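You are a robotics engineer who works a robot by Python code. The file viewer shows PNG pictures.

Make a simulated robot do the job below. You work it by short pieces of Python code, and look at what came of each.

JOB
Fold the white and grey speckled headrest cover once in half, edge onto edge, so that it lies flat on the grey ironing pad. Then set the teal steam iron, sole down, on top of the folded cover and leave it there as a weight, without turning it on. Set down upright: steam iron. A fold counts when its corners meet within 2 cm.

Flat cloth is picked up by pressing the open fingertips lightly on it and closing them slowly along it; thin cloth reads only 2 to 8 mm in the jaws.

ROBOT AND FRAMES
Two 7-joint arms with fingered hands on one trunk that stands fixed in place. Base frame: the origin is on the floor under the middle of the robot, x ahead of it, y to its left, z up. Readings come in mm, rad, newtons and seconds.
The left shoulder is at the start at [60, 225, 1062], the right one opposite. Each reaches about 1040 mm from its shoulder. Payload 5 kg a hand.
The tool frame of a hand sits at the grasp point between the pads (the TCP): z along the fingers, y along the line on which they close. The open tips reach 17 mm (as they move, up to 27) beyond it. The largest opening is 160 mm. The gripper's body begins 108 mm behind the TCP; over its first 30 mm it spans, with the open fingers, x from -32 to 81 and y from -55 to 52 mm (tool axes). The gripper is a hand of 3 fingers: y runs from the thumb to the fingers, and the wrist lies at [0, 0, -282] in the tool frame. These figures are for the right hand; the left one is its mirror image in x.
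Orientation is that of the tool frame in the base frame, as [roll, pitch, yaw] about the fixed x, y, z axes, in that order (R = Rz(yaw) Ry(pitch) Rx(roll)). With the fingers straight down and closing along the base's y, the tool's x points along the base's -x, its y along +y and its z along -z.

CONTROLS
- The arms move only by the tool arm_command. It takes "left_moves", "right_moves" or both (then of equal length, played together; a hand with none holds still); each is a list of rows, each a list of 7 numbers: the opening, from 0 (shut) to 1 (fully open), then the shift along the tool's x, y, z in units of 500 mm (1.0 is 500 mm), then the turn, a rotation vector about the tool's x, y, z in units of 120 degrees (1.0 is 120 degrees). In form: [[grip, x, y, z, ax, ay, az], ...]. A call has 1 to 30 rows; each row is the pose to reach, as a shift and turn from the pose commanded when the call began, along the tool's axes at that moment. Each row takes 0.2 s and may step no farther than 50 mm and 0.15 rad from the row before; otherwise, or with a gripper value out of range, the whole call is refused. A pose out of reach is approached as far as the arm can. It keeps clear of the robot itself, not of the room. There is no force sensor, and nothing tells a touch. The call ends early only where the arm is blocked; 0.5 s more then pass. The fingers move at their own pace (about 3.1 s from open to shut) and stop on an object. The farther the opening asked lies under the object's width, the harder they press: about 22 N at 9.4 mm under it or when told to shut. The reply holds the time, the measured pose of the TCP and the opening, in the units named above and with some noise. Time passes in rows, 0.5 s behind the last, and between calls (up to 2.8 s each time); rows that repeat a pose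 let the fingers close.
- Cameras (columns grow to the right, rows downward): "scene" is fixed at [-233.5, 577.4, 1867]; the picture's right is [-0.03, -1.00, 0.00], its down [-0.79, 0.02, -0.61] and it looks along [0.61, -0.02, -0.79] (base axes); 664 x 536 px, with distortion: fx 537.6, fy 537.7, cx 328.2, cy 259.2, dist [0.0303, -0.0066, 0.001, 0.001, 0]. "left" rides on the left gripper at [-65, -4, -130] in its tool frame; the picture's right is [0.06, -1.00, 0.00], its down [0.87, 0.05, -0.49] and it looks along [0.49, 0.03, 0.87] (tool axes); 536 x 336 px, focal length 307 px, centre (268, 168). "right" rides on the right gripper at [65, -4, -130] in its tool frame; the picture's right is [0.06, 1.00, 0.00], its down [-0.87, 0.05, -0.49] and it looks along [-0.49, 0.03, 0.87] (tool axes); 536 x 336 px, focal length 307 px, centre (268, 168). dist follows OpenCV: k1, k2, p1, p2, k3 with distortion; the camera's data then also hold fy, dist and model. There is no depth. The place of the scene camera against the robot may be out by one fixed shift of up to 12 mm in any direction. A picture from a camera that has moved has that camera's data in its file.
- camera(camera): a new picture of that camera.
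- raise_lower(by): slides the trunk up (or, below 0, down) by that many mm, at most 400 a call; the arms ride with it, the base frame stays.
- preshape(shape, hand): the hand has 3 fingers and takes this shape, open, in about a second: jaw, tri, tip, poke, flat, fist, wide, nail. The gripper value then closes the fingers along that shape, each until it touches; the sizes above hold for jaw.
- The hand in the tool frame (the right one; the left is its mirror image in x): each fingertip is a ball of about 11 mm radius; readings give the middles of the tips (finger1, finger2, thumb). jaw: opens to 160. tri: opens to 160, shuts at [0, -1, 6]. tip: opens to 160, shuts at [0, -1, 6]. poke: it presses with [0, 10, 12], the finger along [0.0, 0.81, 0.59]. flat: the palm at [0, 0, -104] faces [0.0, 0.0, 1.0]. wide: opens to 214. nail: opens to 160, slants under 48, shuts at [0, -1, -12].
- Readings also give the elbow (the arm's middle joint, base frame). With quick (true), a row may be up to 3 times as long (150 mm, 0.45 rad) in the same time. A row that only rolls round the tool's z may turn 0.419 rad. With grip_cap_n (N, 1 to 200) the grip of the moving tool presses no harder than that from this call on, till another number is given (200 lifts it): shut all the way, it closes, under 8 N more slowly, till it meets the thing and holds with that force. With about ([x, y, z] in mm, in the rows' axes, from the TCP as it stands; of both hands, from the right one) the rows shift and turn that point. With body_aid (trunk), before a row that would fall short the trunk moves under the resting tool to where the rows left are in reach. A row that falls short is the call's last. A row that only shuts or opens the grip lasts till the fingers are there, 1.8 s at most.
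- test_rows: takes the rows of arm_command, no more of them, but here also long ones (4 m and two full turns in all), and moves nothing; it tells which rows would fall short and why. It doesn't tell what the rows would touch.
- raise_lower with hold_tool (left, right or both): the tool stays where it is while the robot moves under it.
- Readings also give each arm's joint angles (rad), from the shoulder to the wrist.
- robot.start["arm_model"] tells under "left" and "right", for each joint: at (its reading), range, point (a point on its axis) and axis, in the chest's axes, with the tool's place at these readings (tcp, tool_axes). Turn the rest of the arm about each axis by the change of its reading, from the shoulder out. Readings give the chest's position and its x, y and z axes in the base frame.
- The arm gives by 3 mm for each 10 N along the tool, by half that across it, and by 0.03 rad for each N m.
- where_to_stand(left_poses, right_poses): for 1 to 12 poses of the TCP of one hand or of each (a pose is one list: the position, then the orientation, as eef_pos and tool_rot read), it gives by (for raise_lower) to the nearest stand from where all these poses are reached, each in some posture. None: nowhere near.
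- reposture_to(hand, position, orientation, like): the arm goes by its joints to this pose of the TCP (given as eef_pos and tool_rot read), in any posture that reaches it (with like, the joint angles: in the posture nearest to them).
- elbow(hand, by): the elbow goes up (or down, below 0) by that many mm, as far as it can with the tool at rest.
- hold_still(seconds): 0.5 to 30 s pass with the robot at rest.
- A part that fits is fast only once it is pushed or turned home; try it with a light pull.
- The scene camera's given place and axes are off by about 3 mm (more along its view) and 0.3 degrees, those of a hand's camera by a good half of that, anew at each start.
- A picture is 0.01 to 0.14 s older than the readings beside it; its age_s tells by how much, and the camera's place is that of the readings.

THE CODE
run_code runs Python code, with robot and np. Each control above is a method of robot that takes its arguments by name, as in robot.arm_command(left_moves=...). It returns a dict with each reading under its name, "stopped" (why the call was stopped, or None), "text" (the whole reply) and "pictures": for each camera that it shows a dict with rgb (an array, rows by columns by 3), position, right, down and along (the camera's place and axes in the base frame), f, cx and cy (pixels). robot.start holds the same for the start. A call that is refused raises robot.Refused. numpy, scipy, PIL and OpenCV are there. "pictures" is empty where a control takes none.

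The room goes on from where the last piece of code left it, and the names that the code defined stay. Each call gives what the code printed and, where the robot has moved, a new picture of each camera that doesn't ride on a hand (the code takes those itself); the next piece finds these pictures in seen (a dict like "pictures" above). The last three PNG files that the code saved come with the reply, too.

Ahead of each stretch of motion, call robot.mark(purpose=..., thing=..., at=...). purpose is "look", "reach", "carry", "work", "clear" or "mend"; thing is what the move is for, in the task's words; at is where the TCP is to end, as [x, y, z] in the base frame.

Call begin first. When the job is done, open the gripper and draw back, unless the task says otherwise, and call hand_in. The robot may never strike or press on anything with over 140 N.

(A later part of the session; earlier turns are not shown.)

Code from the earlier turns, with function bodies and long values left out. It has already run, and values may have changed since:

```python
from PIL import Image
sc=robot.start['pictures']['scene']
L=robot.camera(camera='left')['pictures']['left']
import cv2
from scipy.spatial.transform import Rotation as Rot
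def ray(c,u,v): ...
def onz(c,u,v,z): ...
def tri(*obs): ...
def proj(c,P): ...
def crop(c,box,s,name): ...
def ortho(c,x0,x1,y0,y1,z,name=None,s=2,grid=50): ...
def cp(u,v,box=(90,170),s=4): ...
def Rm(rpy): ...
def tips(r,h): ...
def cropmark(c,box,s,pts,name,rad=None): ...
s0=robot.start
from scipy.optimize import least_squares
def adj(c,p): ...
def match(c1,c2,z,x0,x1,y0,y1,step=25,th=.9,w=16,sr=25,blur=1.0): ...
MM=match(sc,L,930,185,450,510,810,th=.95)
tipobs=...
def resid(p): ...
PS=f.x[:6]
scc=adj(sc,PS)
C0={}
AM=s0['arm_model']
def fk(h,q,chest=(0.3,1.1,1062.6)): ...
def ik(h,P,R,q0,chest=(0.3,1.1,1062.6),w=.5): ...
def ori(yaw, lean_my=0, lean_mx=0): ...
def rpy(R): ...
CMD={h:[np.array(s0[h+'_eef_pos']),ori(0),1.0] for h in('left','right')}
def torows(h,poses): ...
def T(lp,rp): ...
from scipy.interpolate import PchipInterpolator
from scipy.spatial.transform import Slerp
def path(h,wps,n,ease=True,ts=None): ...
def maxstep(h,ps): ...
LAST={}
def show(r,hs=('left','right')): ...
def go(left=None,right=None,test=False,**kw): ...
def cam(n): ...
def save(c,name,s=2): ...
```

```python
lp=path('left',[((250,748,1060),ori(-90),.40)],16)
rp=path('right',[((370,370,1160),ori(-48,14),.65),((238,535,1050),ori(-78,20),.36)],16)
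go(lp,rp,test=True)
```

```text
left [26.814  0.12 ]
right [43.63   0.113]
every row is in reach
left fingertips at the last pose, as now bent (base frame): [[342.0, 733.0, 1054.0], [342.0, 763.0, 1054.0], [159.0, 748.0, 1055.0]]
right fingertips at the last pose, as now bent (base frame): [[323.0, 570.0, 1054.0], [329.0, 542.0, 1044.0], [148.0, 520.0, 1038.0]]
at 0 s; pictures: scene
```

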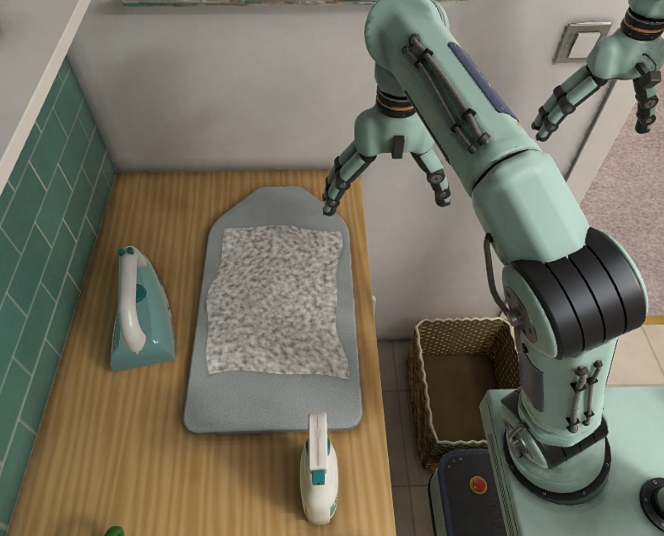

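```python
robot.mark(purpose='reach',thing='headrest cover, near corners',at=[250,748,1060])
r=go(lp,rp)
L1=cam('left');R1=cam('right');save(L1,'l.png');save(R1,'r.png')
```

```text
t 3.8 stopped None chest [0.2, 1.3, 1062.7]
left [251.3, 748.1, 1060.4] err [1.3 0.1 0.4] [-0.002 -0.001  0.001] gap 63.0 elbow [113.6, 424.0, 1405.4] q [0.712, 0.134, -0.473, 1.422, -0.52, 1.518, -1.602]
   tips [[-14.6, 41.4, 6.8], [15.9, 43.5, 6.1], [0.5, -43.5, 4.3]] [[292.7, 733.5, 1053.7], [294.8, 764.0, 1054.3], [207.8, 748.5, 1056.1]]
right [237.7, 536.8, 1047.1] err [-0.3  1.8 -2.9] [0.001 0.001 0.   ] gap 58.5 elbow [154.2, 98.1, 1287.7] q [-1.326, 1.222, 0.0, 0.728, -0.403, 1.41, 0.716]
   tips [[14.9, 41.0, 6.4], [-14.3, 40.6, 6.1], [-0.2, -40.6, 4.4]] [[274.7, 560.7, 1049.0], [280.4, 533.7, 1039.4], [198.0, 530.2, 1040.0]]
at 4 s; pictures: scene, l.png, r.png
```

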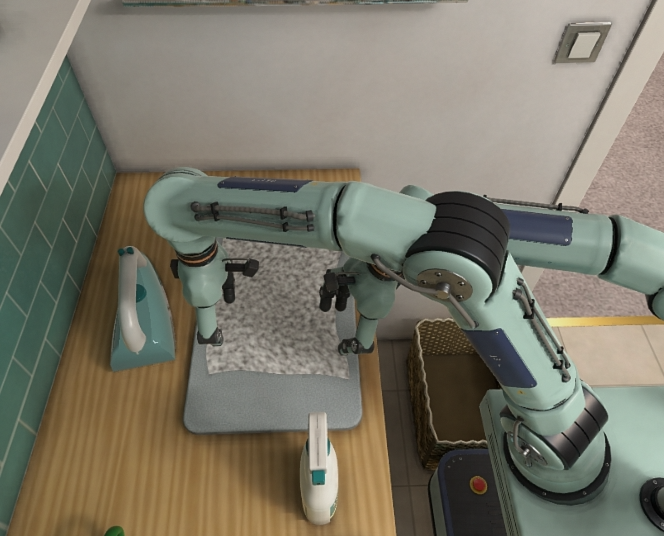

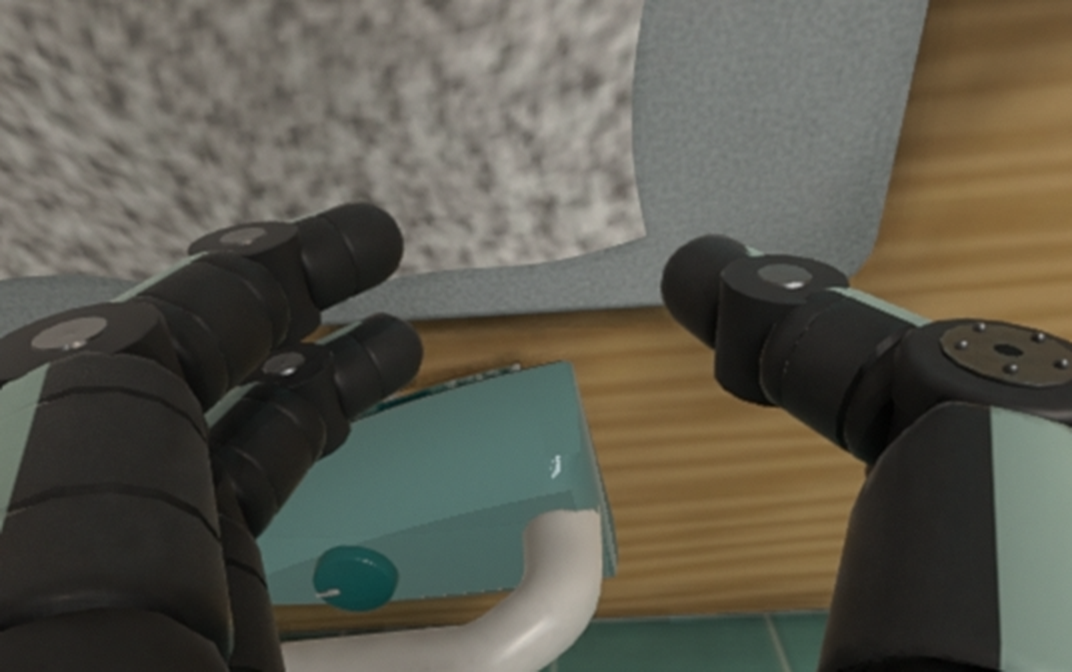

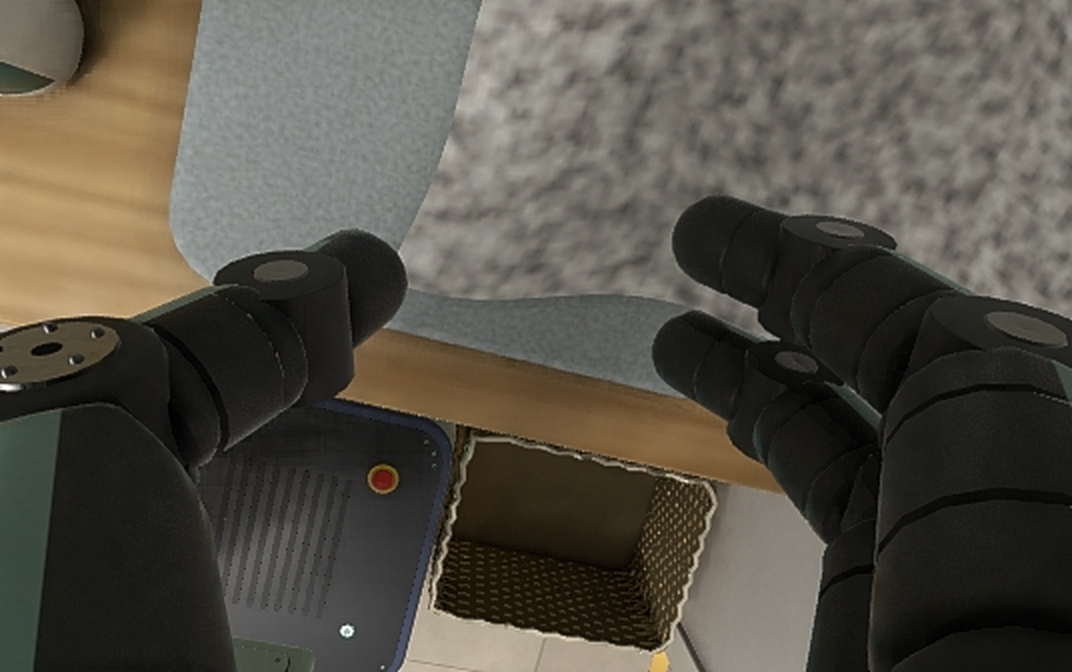

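```python
def camavg(n,k=5):
    cs=[];rs=[]
    for i in range(k):
        r=robot.camera(camera=n);cs.append(r['pictures'][n]);rs.append(r)
    c=dict(cs[0]);c['rgb']=np.mean([x['rgb'] for x in cs],0).round().astype(np.uint8)
    for key in('position','right','down','along'): c[key]=np.mean([x[key] for x in cs],0)
    c['name']=n
    if 'left_eef_pos' in rs[0]:
        c['eef']={h:np.mean([r[h+'_eef_pos'] for r in rs],0) for h in('left','right')}
        c['tips']={h:np.mean([tips(r,h) for r in rs],0) for h in('left','right')}
    print(n,'t',rs[-1].get('t'),np.std([x['position'] for x in cs],0).round(2),c.get('eef'))
    return c
L1=camavg('left');R1=camavg('right');L['name']='left'
def adjl(c,p):
    B=np.array([c['right'],c['down'],c['along']]).T
    return adj(c,np.r_[B@p[:3],B@p[3:6]])
pairs=[(sc,L,MM),(sc,L1,match(scc,L1,925,170,480,560,830,step=18,th=.93,sr=12,blur=1.8)),(sc,R1,match(scc,R1,925,170,480,500,760,step=18,th=.93,sr=12,blur=1.8)),
       (L,R1,match(L,R1,925,170,440,500,760,step=18,th=.93,sr=12,blur=1.0)),(L,L1,match(L,L1,925,170,440,560,830,step=18,th=.93,sr=12,blur=1.0))]
print([len(p[2]) for p in pairs])
def fix(c,p):
    n=c.get('name','scene')
    return adj(c,p[:6]) if n=='scene' else adjl(c,p[6:12] if n=='left' else p[12:18])
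def onzv(c,uv,z):
    uv=np.array(uv,float)
    K=np.array([[c['f'],0,c['cx']],[0,c.get('fy',c['f']),c['cy']],[0,0,1.]])
    xy=cv2.undistortPoints(uv[:,None],K,np.array(c.get('dist',np.zeros(5))))[:,0]
    d=xy[:,:1]*c['right']+xy[:,1:]*c['down']+c['along']
    return c['position']+d*(z-c['position'][2])/d[:,2:]
def resid(p):
    r=[]
    for a,b,m in pairs:
        if not m: continue
        m=np.array(m);r+=list((onzv(fix(a,p),m[:,0],p[18])-onzv(fix(b,p),m[:,1],p[18]))[:,:2].ravel()/1.5)
    a=adj(sc,p[:6])
    for P,u in tipobs: r+=list((proj(a,P)[0]-u)/.8)
    r+=list(p[:3]/7)+list(p[3:6]/4)+list(p[6:9]/1.2)+list(p[9:12]/2.5)+list(p[12:15]/1.2)+list(p[15:18]/2.5)
    return np.array(r)
f=least_squares(resid,np.r_[PS,np.zeros(12),925.],loss='soft_l1');PX=f.x;print(f.x.round(1),np.sqrt(np.diag(np.linalg.inv(f.jac.T@f.jac))).round(1),f.fun[:-26].std()*1.5)
ZC=PX[18];scc=fix(sc,PX)
for n,(u,v) in dict(FL=(538,233),FR=(1003,246),NR=(1035,836),NL=(476,816)).items():
    C0[n]=onz(scc,*cp(u,v),ZC);print(n,C0[n].round(1))
ortho(fix(L1,PX),150,420,620,850,ZC,'l.png',s=4,grid=20);ortho(fix(R1,PX),150,420,480,710,ZC,'r.png',s=4,grid=20)
```

```text
left t None [0. 0. 0.] None
right t None [0. 0. 0.] None
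[60, 41, 23, 25, 16]
[-8.800e+00 -1.300e+00 -6.900e+00 -4.200e+00 -3.000e-01 -1.800e+00
 -2.000e-01  2.000e-01 -1.500e+00 -2.300e+00 -4.500e+00  1.300e+00
 -2.000e-01  1.000e-01  2.800e+00 -5.000e-01 -6.000e-01 -1.400e+00
  9.302e+02] [2.4 2.6 2.2 2.2 2.7 1.9 0.9 1.  1.3 2.5 2.5 1.8 0.7 0.7 1.7 2.3 2.2 2.2
 1.8] 0.23352864876938922
FL [566.8 783.3 930.2]
FR [549.4 519.  930.2]
NR [189.3 520.8 930.2]
NL [207.5 781.2 930.2]
at 4 s; pictures: l.png, r.png
```

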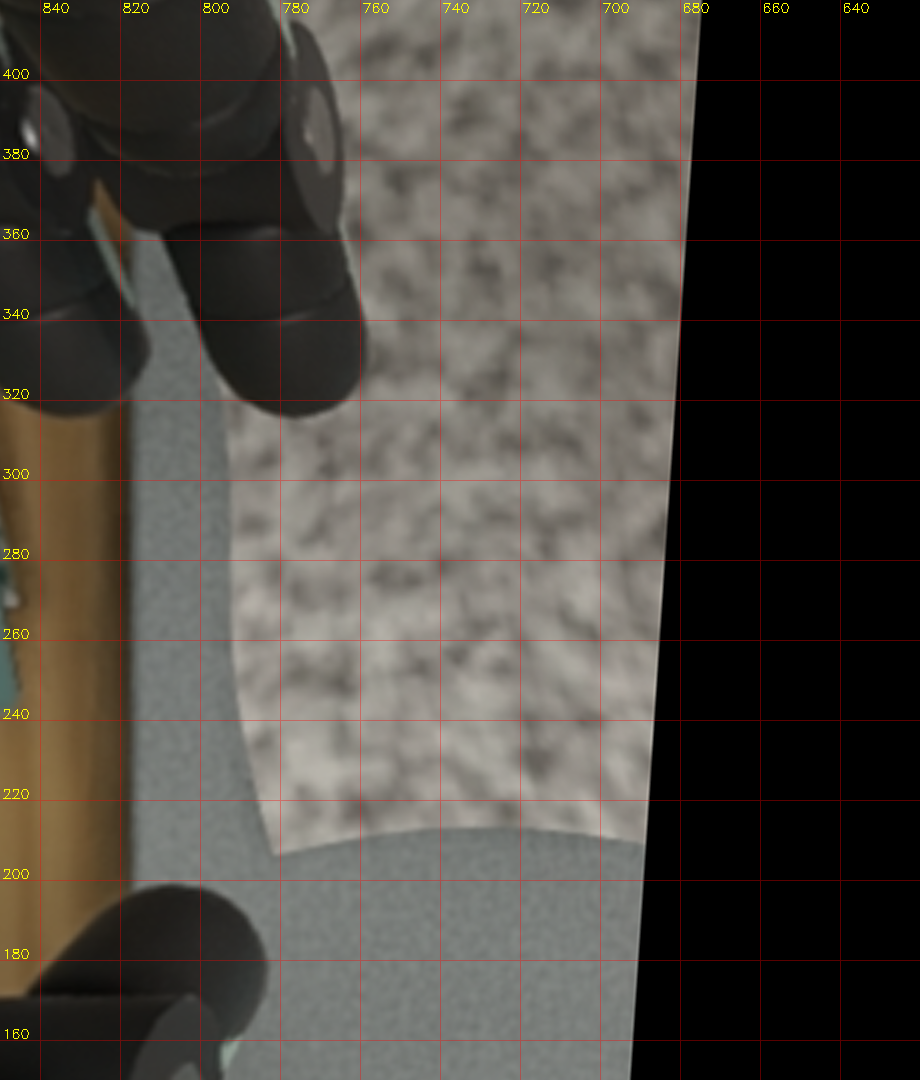

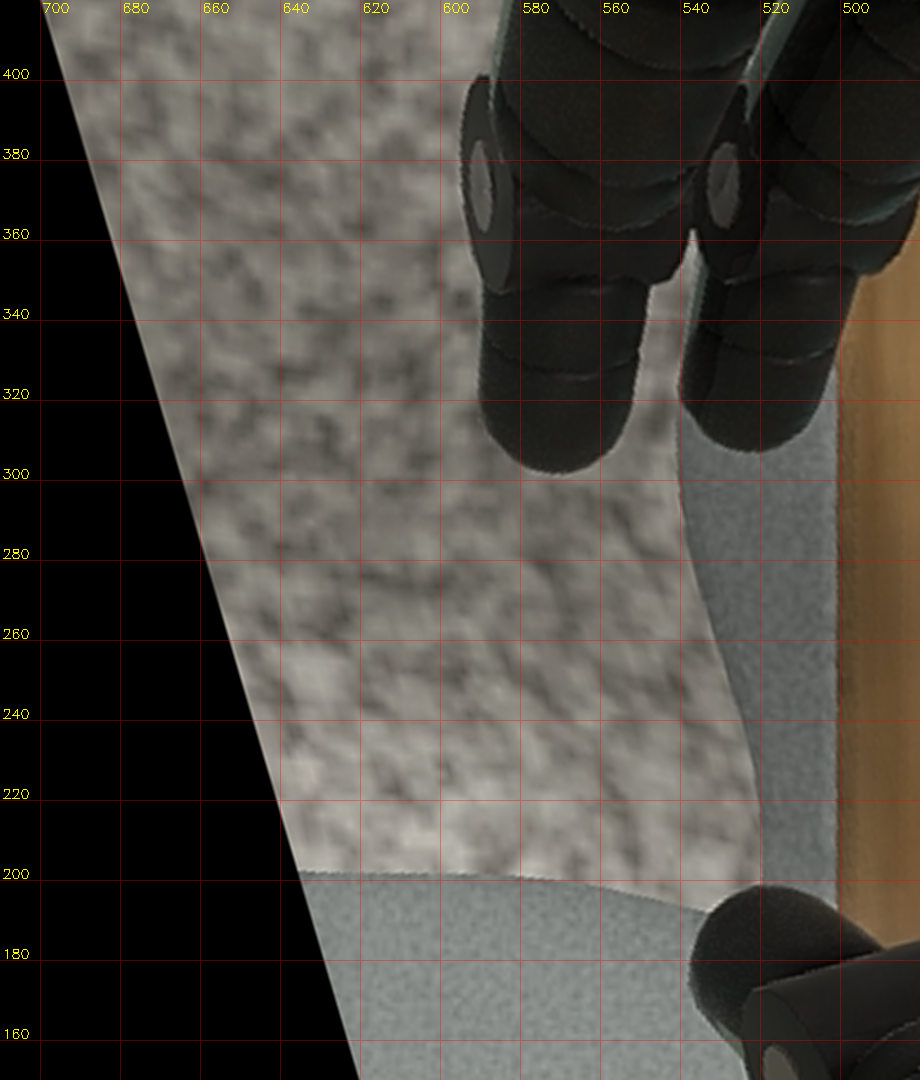

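```python
def pinchpose(h,inner,gap,lean=20,pitch=2,yaw=0,g=None):
    # pose that puts the inner (pinning) fingertip at 'inner'; the thumb lies on its -x side
    d=gap+23
    if h=='left':
        R=ori(-90+yaw,0,pitch);loc=np.array([0,d/2,6.3])
    else:
        R=ori(-90+yaw+np.degrees(np.arctan2(15,d)),lean,pitch);loc=np.array([-15,d/2,6.3])
    return (np.array(inner,float)-R@loc,R,gap/160 if g is None else g)
G0=44
lp=path('left',[pinchpose('left',(284,758,966),G0)],5)
rp=path('right',[pinchpose('right',(269,553,966),G0)],5)
robot.mark(purpose='reach',thing='headrest cover, near corners',at=[250,758,946])
r=go(lp,rp)
L2=cam('left');R2=cam('right');L2['name']='left';R2['name']='right';save(L2,'l.png');save(R2,'r.png')
r2=r
```

```text
t 5.4 stopped None chest [0.3, 1.4, 1062.6]
left [250.6, 758.1, 971.3] err [0.3 0.1 0.2] [ 0.001 -0.001  0.001] gap 45.0 elbow [132.0, 446.9, 1388.5] q [0.784, 0.215, -0.476, 1.553, -0.323, 1.237, -1.588]
   tips [[-15.4, 31.6, 5.3], [14.9, 31.2, 6.2], [0.1, -32.4, 3.9]] [[282.4, 742.7, 967.1], [282.0, 773.0, 966.2], [218.4, 758.2, 966.2]]
right [232.6, 558.6, 971.1] err [-0.2  0.9 -2.1] [ 0.003 -0.001 -0.004] gap 44.1 elbow [145.5, 113.5, 1261.7] q [-1.344, 1.297, -0.002, 0.796, -0.374, 1.22, 0.798]
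   tips [[15.2, 33.7, 5.4], [-15.1, 32.9, 6.2], [0.0, -33.0, 5.2]] [[262.2, 581.2, 974.8], [268.3, 553.5, 964.0], [200.7, 553.8, 962.6]]
at 5 s; pictures: scene, l.png, r.png
```

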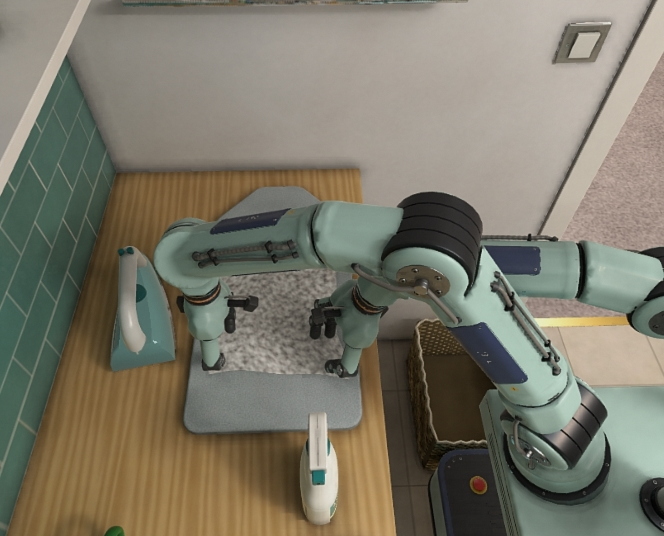

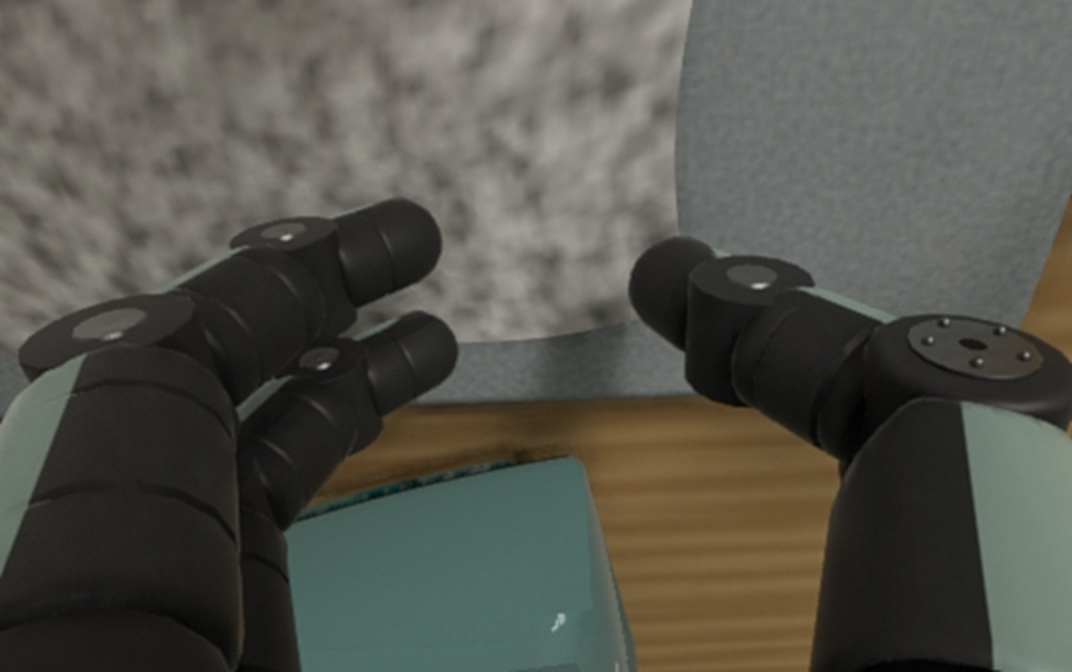

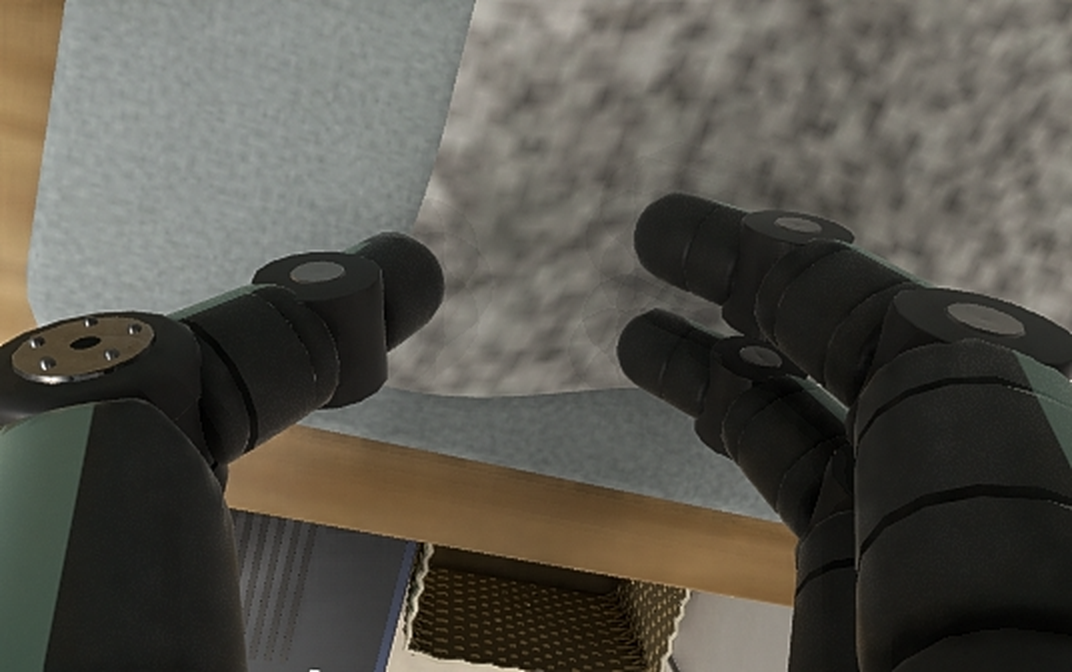

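```python
pairs=pairs[:5]+[(L1,L2,match(L1,L2,930,170,420,660,830,step=12,th=.95,sr=8,w=12,blur=.7)),(R1,R2,match(R1,R2,930,170,420,500,700,step=12,th=.95,sr=8,w=12,blur=.7)),
  (sc,L2,match(scc,L2,930,170,420,660,830,step=14,th=.92,sr=8,w=14,blur=1.8)),(sc,R2,match(scc,R2,930,170,420,500,700,step=14,th=.92,sr=8,w=14,blur=1.8))]
print([len(p[2]) for p in pairs])
views=[L,L1,L2,R1,R2]
def fix2(c,p):
    a=fix(c,p)
    for i,v in enumerate(views):
        if v is c: a=adj(a,p[19+6*i:25+6*i])
    return a
def resid(p):
    r=[]
    for a,b,m in pairs:
        if not m: continue
        m=np.array(m);r+=list((onzv(fix2(a,p),m[:,0],p[18])-onzv(fix2(b,p),m[:,1],p[18]))[:,:2].ravel()/.8)
    a=adj(sc,p[:6])
    for P,u in tipobs: r+=list((proj(a,P)[0]-u)/.8)
    r+=list(p[:3]/7)+list(p[3:6]/4)+list(p[6:9]/1.5)+list(p[9:12]/2.5)+list(p[12:15]/1.5)+list(p[15:18]/2.5)
    r+=list((p[19:].reshape(-1,6)/[.6,.6,.6,2,2,2]).ravel())
    return np.array(r)
f=least_squares(resid,np.r_[PX,np.zeros(30)],loss='soft_l1');PY=f.x;np.set_printoptions(suppress=True,linewidth=160)
print(PY[:19].round(1),PY[19:].reshape(-1,6).round(1),np.sqrt(np.diag(np.linalg.inv(f.jac.T@f.jac)))[18].round(1),f.fun[:-56].std()*.8)
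ZC=PY[18];PX=PY[:19];scc=fix(sc,PX)
for n,(u,v) in dict(FL=(538,233),FR=(1003,246),NR=(1035,836),NL=(476,816)).items():
    C0[n]=onz(scc,*cp(u,v),ZC);print(n,C0[n].round(1))
cropmark(fix2(L2,PY),(100,60,440,260),3,tips(r2,'left'),'l.png',11)
cropmark(fix2(R2,PY),(100,60,440,260),3,tips(r2,'right'),'r.png',11)
```

```text
[60, 41, 23, 25, 16, 48, 37, 23, 9]
[ -9.2  -1.2  -6.7  -4.8   0.1  -1.2  -0.2   0.9  -1.5  -1.1  -1.5   1.3  -0.7   0.7   1.8  -0.6  -0.5  -1.5 930.2] [[-0.   0.   0.9  1.   1.  -1.3]
 [-0.  -0.3 -0.3 -1.3  0.3  0.7]
 [ 0.   0.3 -0.   0.9  0.2 -0.6]
 [-0.1  0.1 -0.8 -0.1  0.8  1.5]
 [ 0.  -0.3  0.3 -0.5 -0.4 -0.5]] 1.6 0.1688410840546339
FL [565.6 783.2 930.2]
FR [548.6 519.  930.2]
NR [188.6 520.6 930.2]
NL [206.6 781.  930.2]
at 5 s; pictures: l.png, r.png
```

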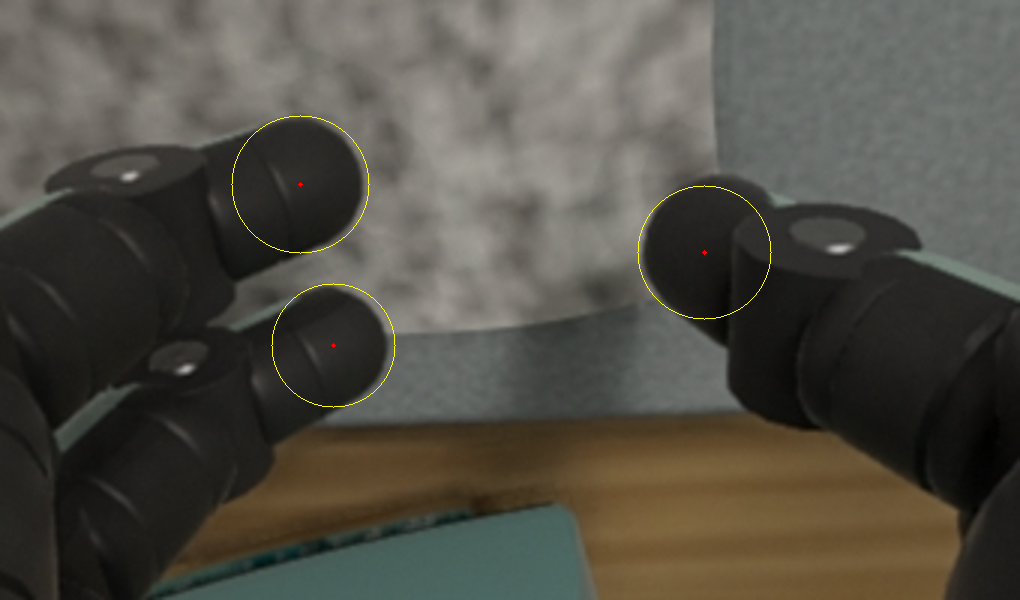

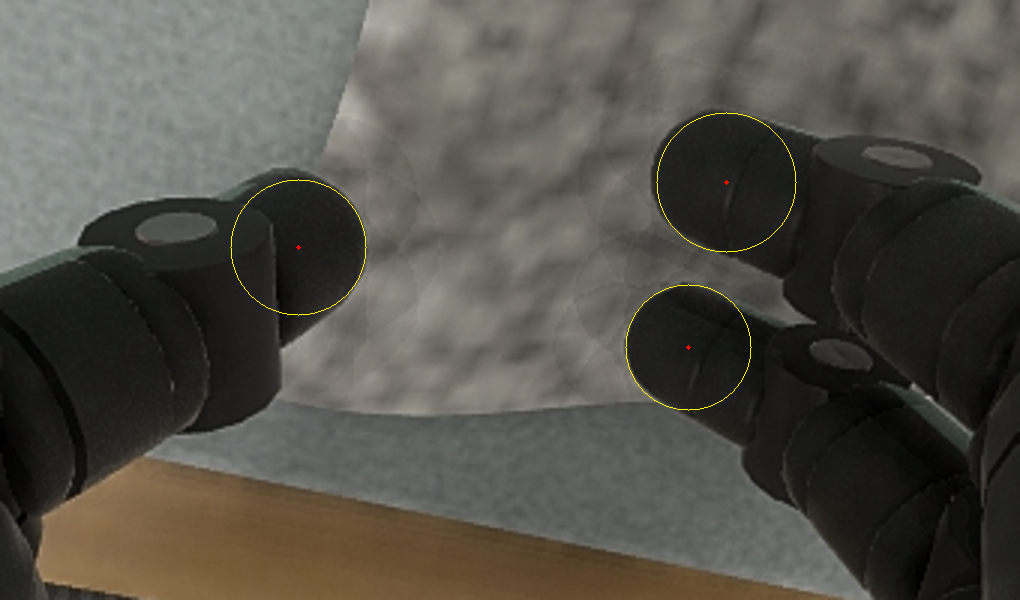

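```python
lp=path('left',[pinchpose('left',(284,758,939),G0,pitch=1)],4)
rp=path('right',[pinchpose('right',(270,552,940.5),G0,pitch=.3)],4)
r=go(lp,rp)
L3=cam('left');R3=cam('right');save(L3,'l.png');save(R3,'r.png')
```

```text
t 6.9 stopped None chest [0.0, 0.6, 1062.8]
left [250.4, 759.1, 948.9] err [0.  1.1 4.2] [0.009 0.003 0.001] gap 43.4 elbow [141.2, 455.3, 1381.4] q [0.784, 0.244, -0.478, 1.578, -0.312, 1.176, -1.559]
   tips [[-14.8, 31.8, 7.1], [14.6, 32.9, 7.0], [-0.9, -32.4, 4.9]] [[282.3, 744.4, 942.1], [283.4, 773.8, 942.5], [218.1, 758.2, 943.5]]
right [233.4, 556.7, 951.3] err [-0.6 -0.   2.6] [ 0.004  0.002 -0.004] gap 44.6 elbow [158.0, 116.7, 1259.0] q [-1.321, 1.309, 0.017, 0.829, -0.347, 1.175, 0.799]
   tips [[15.2, 33.7, 5.4], [-15.1, 32.9, 6.2], [0.2, -33.7, 3.7]] [[263.0, 579.3, 954.0], [268.8, 551.6, 943.0], [200.5, 551.4, 945.2]]
at 7 s; pictures: scene, l.png, r.png
```

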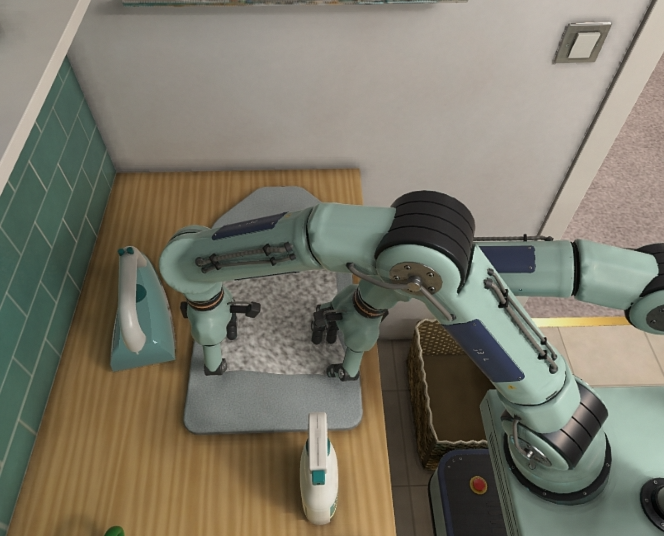

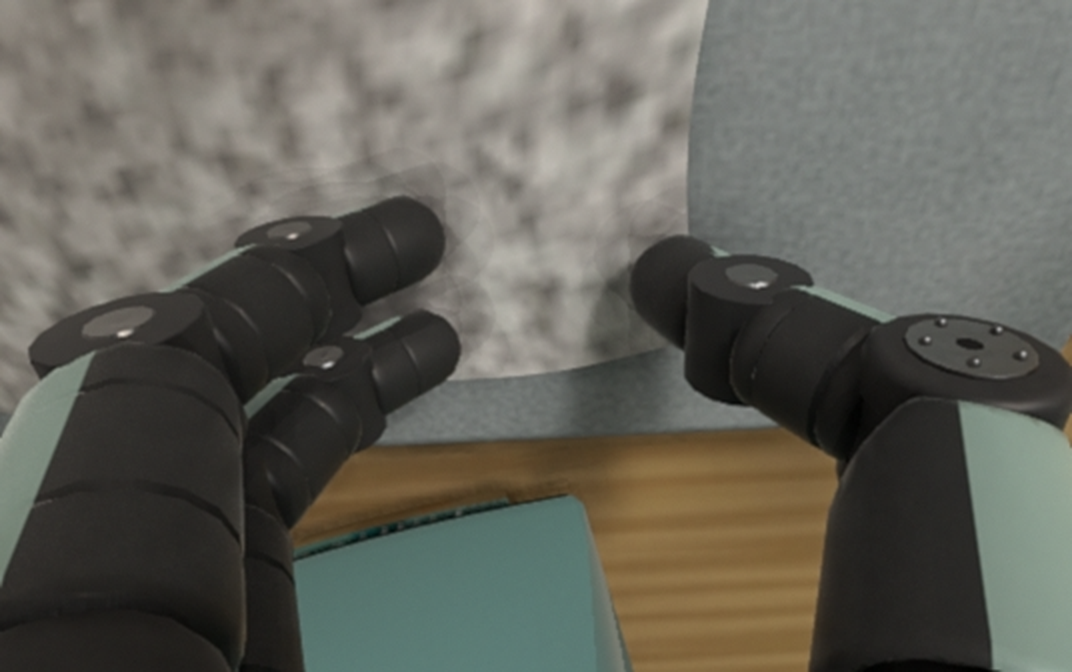

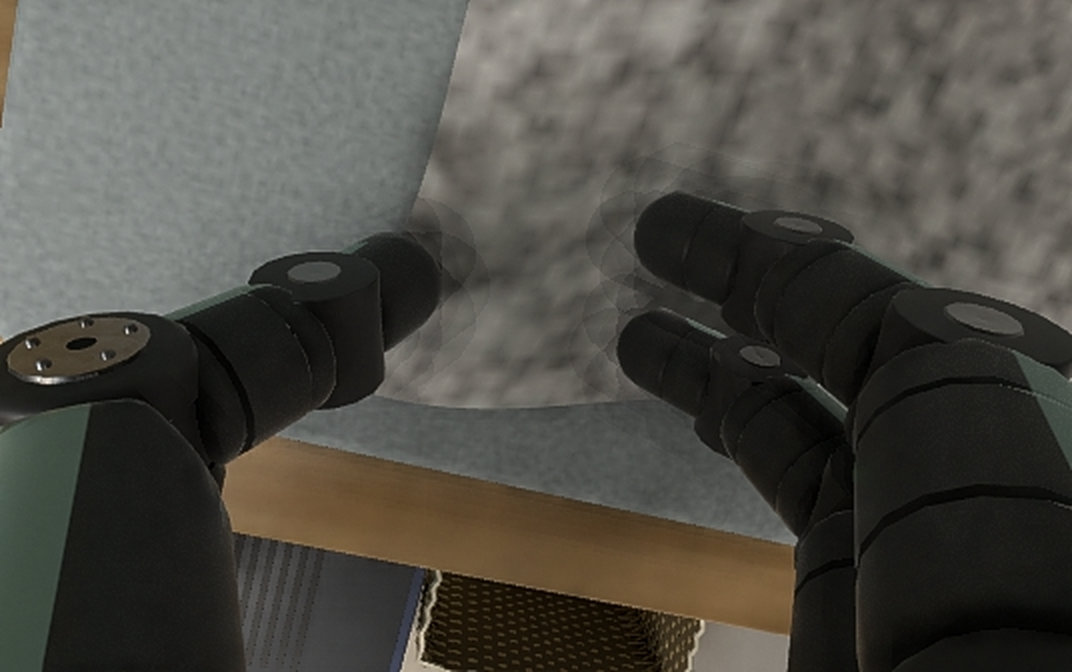

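```python
gs=np.r_[np.linspace(G0,0,12)[1:],0,0]
lp=[pinchpose('left',(284,758,940.2),max(g,3),pitch=1,g=g/160) for g in gs]
rp=[pinchpose('right',(270,552,941.8),max(g,3),pitch=-.3,g=g/160) for g in gs]
robot.mark(purpose='work',thing='headrest cover, pinch the near corners',at=[float(x) for x in lp[-1][0]])
r=go(lp,rp)
L4=cam('left');R4=cam('right');save(L4,'l.png');save(R4,'r.png')
```

```text
t 10.0 stopped None chest [0.0, 0.9, 1062.7]
left [272.4, 760.0, 946.7] err [1.5 2.  0.4] [0.003 0.002 0.   ] gap 4.8 elbow [149.7, 460.2, 1379.6] q [0.764, 0.272, -0.468, 1.545, -0.316, 1.194, -1.532]
   tips [[-15.0, 8.0, 3.9], [15.0, 7.6, 4.2], [-0.1, -9.8, 2.3]] [[280.5, 745.0, 942.9], [280.1, 775.0, 942.7], [262.6, 759.9, 944.2]]
right [250.4, 555.8, 950.8] err [-0.9 -0.1  0.8] [-0.    -0.001 -0.   ] gap 0.0 elbow [173.2, 115.3, 1248.0] q [-1.274, 1.328, 0.073, 0.784, -0.41, 1.215, 0.475]
   tips [[15.5, 6.6, 6.5], [-15.0, 6.2, 5.9], [-0.3, -7.1, 4.2]] [[248.4, 573.7, 950.4], [263.2, 548.5, 941.8], [244.4, 553.7, 945.6]]
at 10 s; pictures: scene, l.png, r.png
```

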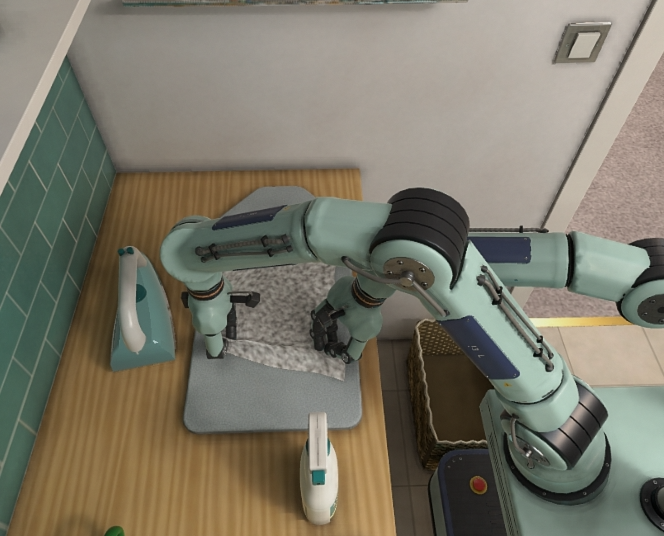

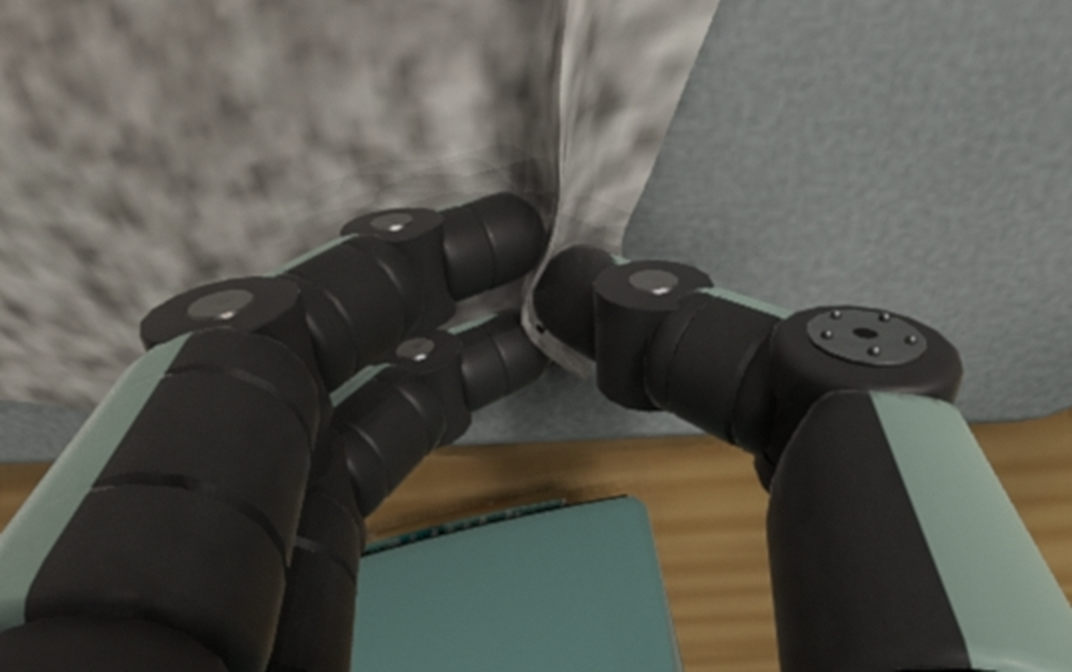

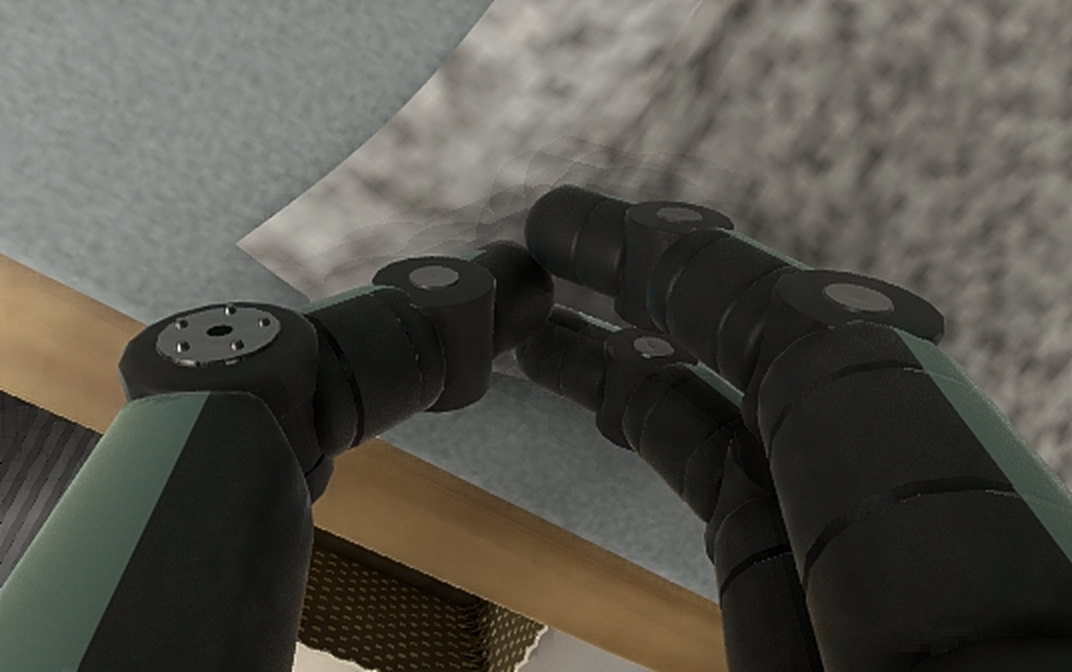

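```python
R4['name']='right';L4['name']='left'
S4=seen['scene']
ortho(fix(S4,PX),150,600,480,850,ZC,'s.png',s=2.5,grid=20)
ortho(fix(R4,PX),150,400,480,700,ZC,'r.png',s=4,grid=20)
ortho(fix2(R2,PY),150,400,480,700,ZC,'l.png',s=4,grid=20)
for a,b,ca in((match(fix2(R2,PY),fix(R4,PX),ZC,150,420,490,700,step=14,th=.85,sr=14,w=10,blur=.5),fix(R4,PX),fix2(R2,PY)),(match(scc,fix(S4,PX),ZC,180,500,490,830,step=30,th=.85,sr=14,w=14,blur=0),fix(S4,PX),scc)):
    for u1,u2 in a:
        p=onz(ca,*u1,ZC);q=onz(b,*u2,ZC);print(p[:2].round(),(q-p)[:2].round(1),end=' | ')
    print('\n')
```

```text
[377. 645.] [-9.1  2.8] | [377. 632.] [-9.   2.4] | [364. 660.] [-9.6  2.2] | [363. 646.] [-9.  2.] | [363. 632.] [-8.6  1.8] | [349. 660.] [-9.2  2.1] | [349. 646.] [-8.7  1.6] | [348. 632.] [-8.1  1.5] | [335. 660.] [-8.6  2. ] | [334. 646.] [-7.9  1.5] | [334. 633.] [-7.5  1.3] | [319. 646.] [-7.4  1.5] | [319. 633.] [-7.1  1.1] | [319. 619.] [-6.8  1.1] | [305. 647.] [-6.7  1.4] | [304. 633.] [-6.2  0.9] | [304. 619.] [-5.8  0.9] | [290. 646.] [-6.1  2.1] | [290. 633.] [-5.9  1.3] | [290. 619.] [-5.5  1.3] | [273. 604.] [-3.5  1.9] | [222. 600.] [6.  5.9] | 

[452. 617.] [-9.5  4.9] | [450. 587.] [-8.3  4.7] | [449. 557.] [-7.   4.6] | [425. 708.] [-13.   4.] | [424. 678.] [-11.8   3.8] | [423. 648.] [-10.5   3.8] | [421. 618.] [-9.4  3.7] | [420. 588.] [-8.2  3.7] | [419. 559.] [-7.   3.5] | [392. 649.] [-10.2   2.6] | [391. 619.] [-9.3  2.7] | [390. 589.] [-8.   2.6] | [362. 651.] [-9.8  1.2] | [333. 711.] [-11.1   0.7] | [332. 681.] [-9.8  0.9] | [330. 651.] [-8.3  0.9] | [302. 712.] [-10.2   0.2] | [300. 681.] [-8.2  0.5] | [299. 652.] [-6.8  0.5] |
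at 10 s; pictures: s.png, r.png, l.png
```

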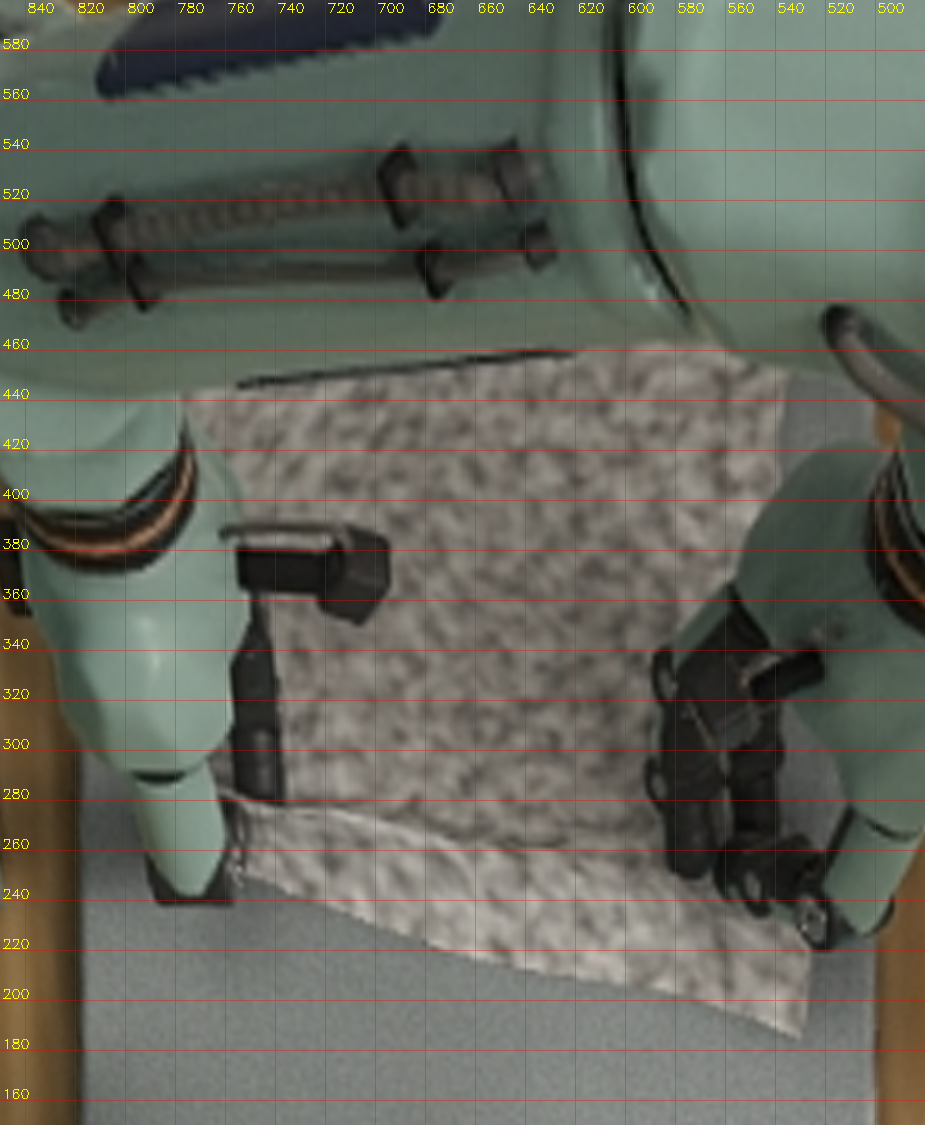

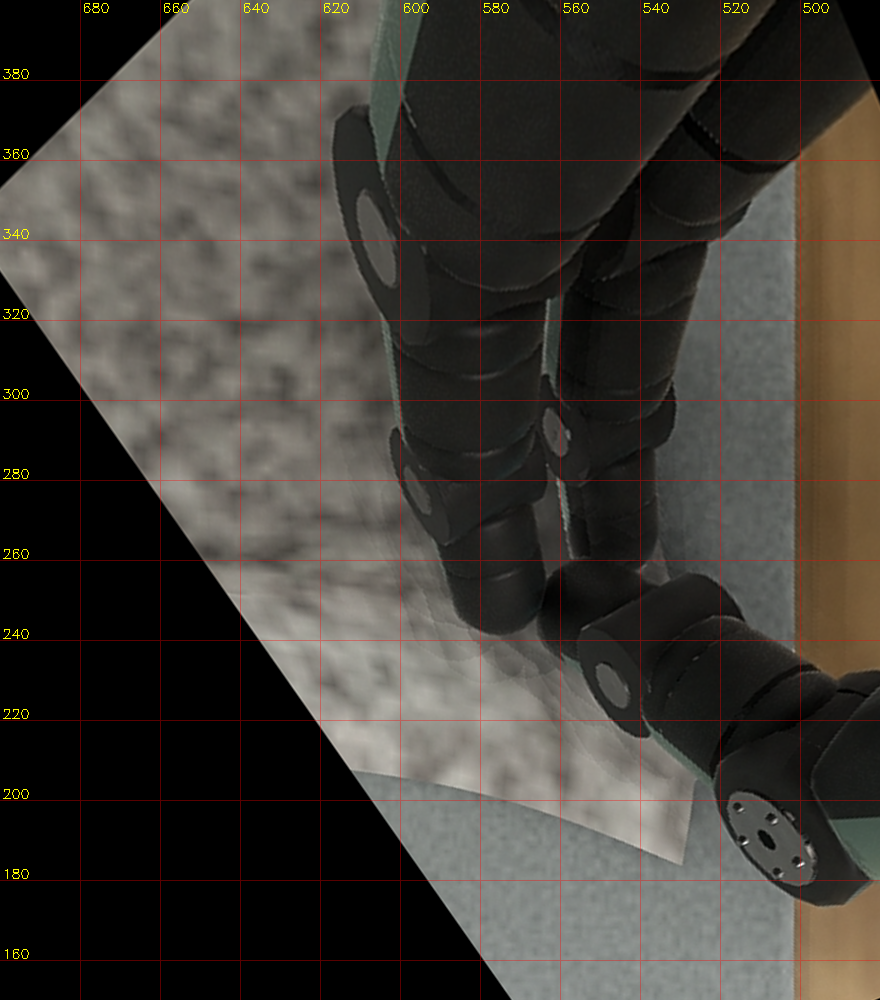

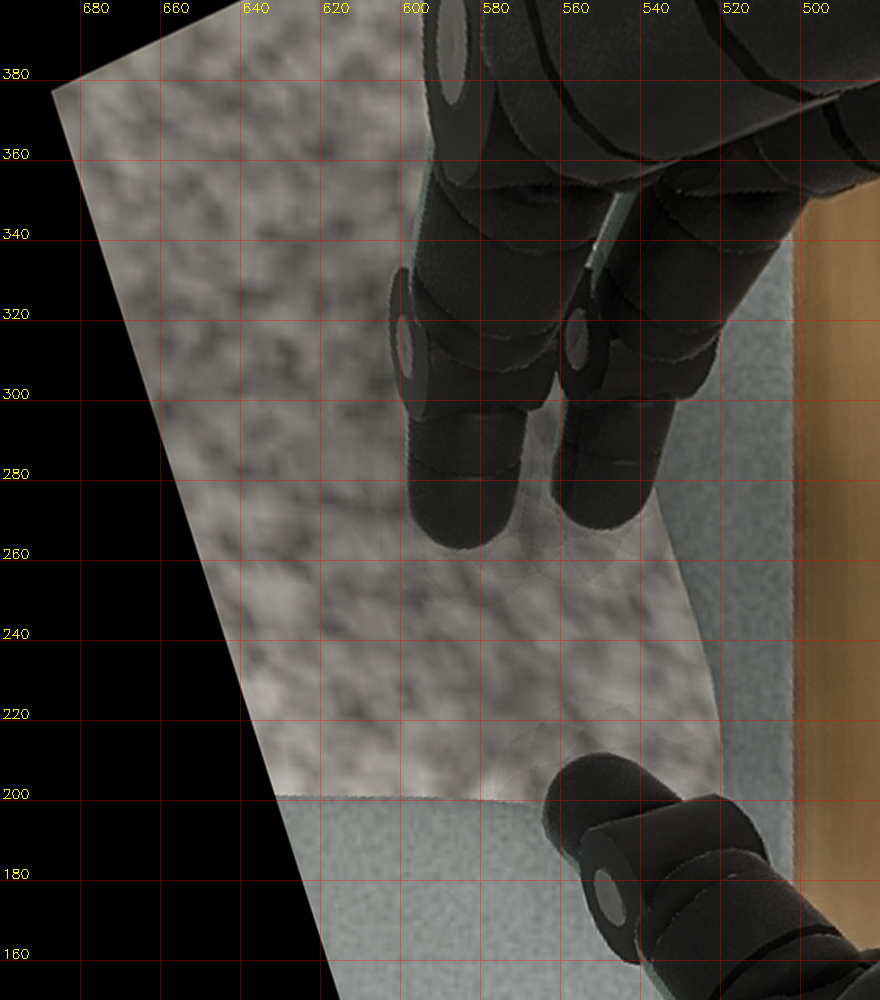

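```python
robot.mark(purpose='mend',thing='headrest cover, grip the near right corner anew',at=[233,560,960])
P,R,g=CMD['right']
rp=path('right',[(P+[0,0,10],R,.06),pinchpose('right',(269,555,954),46,pitch=1.8)],6,ts=[.25,1],ease=False)
r=go(None,rp)
R5=cam('right');R5['name']='right';save(R5,'r.png')
ortho(fix(R5,PX),150,400,480,700,ZC,'l.png',s=4,grid=20)
```

```text
t 12.1 stopped None chest [0.3, 1.0, 1062.1]
right [232.5, 559.5, 960.3] err [ 0.6 -0.2 -1. ] [ 0.001 -0.004  0.002] gap 43.8 elbow [164.9, 115.6, 1257.8] q [-1.304, 1.311, 0.106, 0.803, -0.49, 1.206, 0.855]
   tips [[15.3, 32.1, 5.7], [-14.5, 31.8, 6.8], [0.7, -34.4, 5.0]] [[260.5, 582.0, 963.4], [267.0, 554.9, 952.6], [199.0, 554.9, 952.2]]
at 12 s; pictures: scene, r.png, l.png
```

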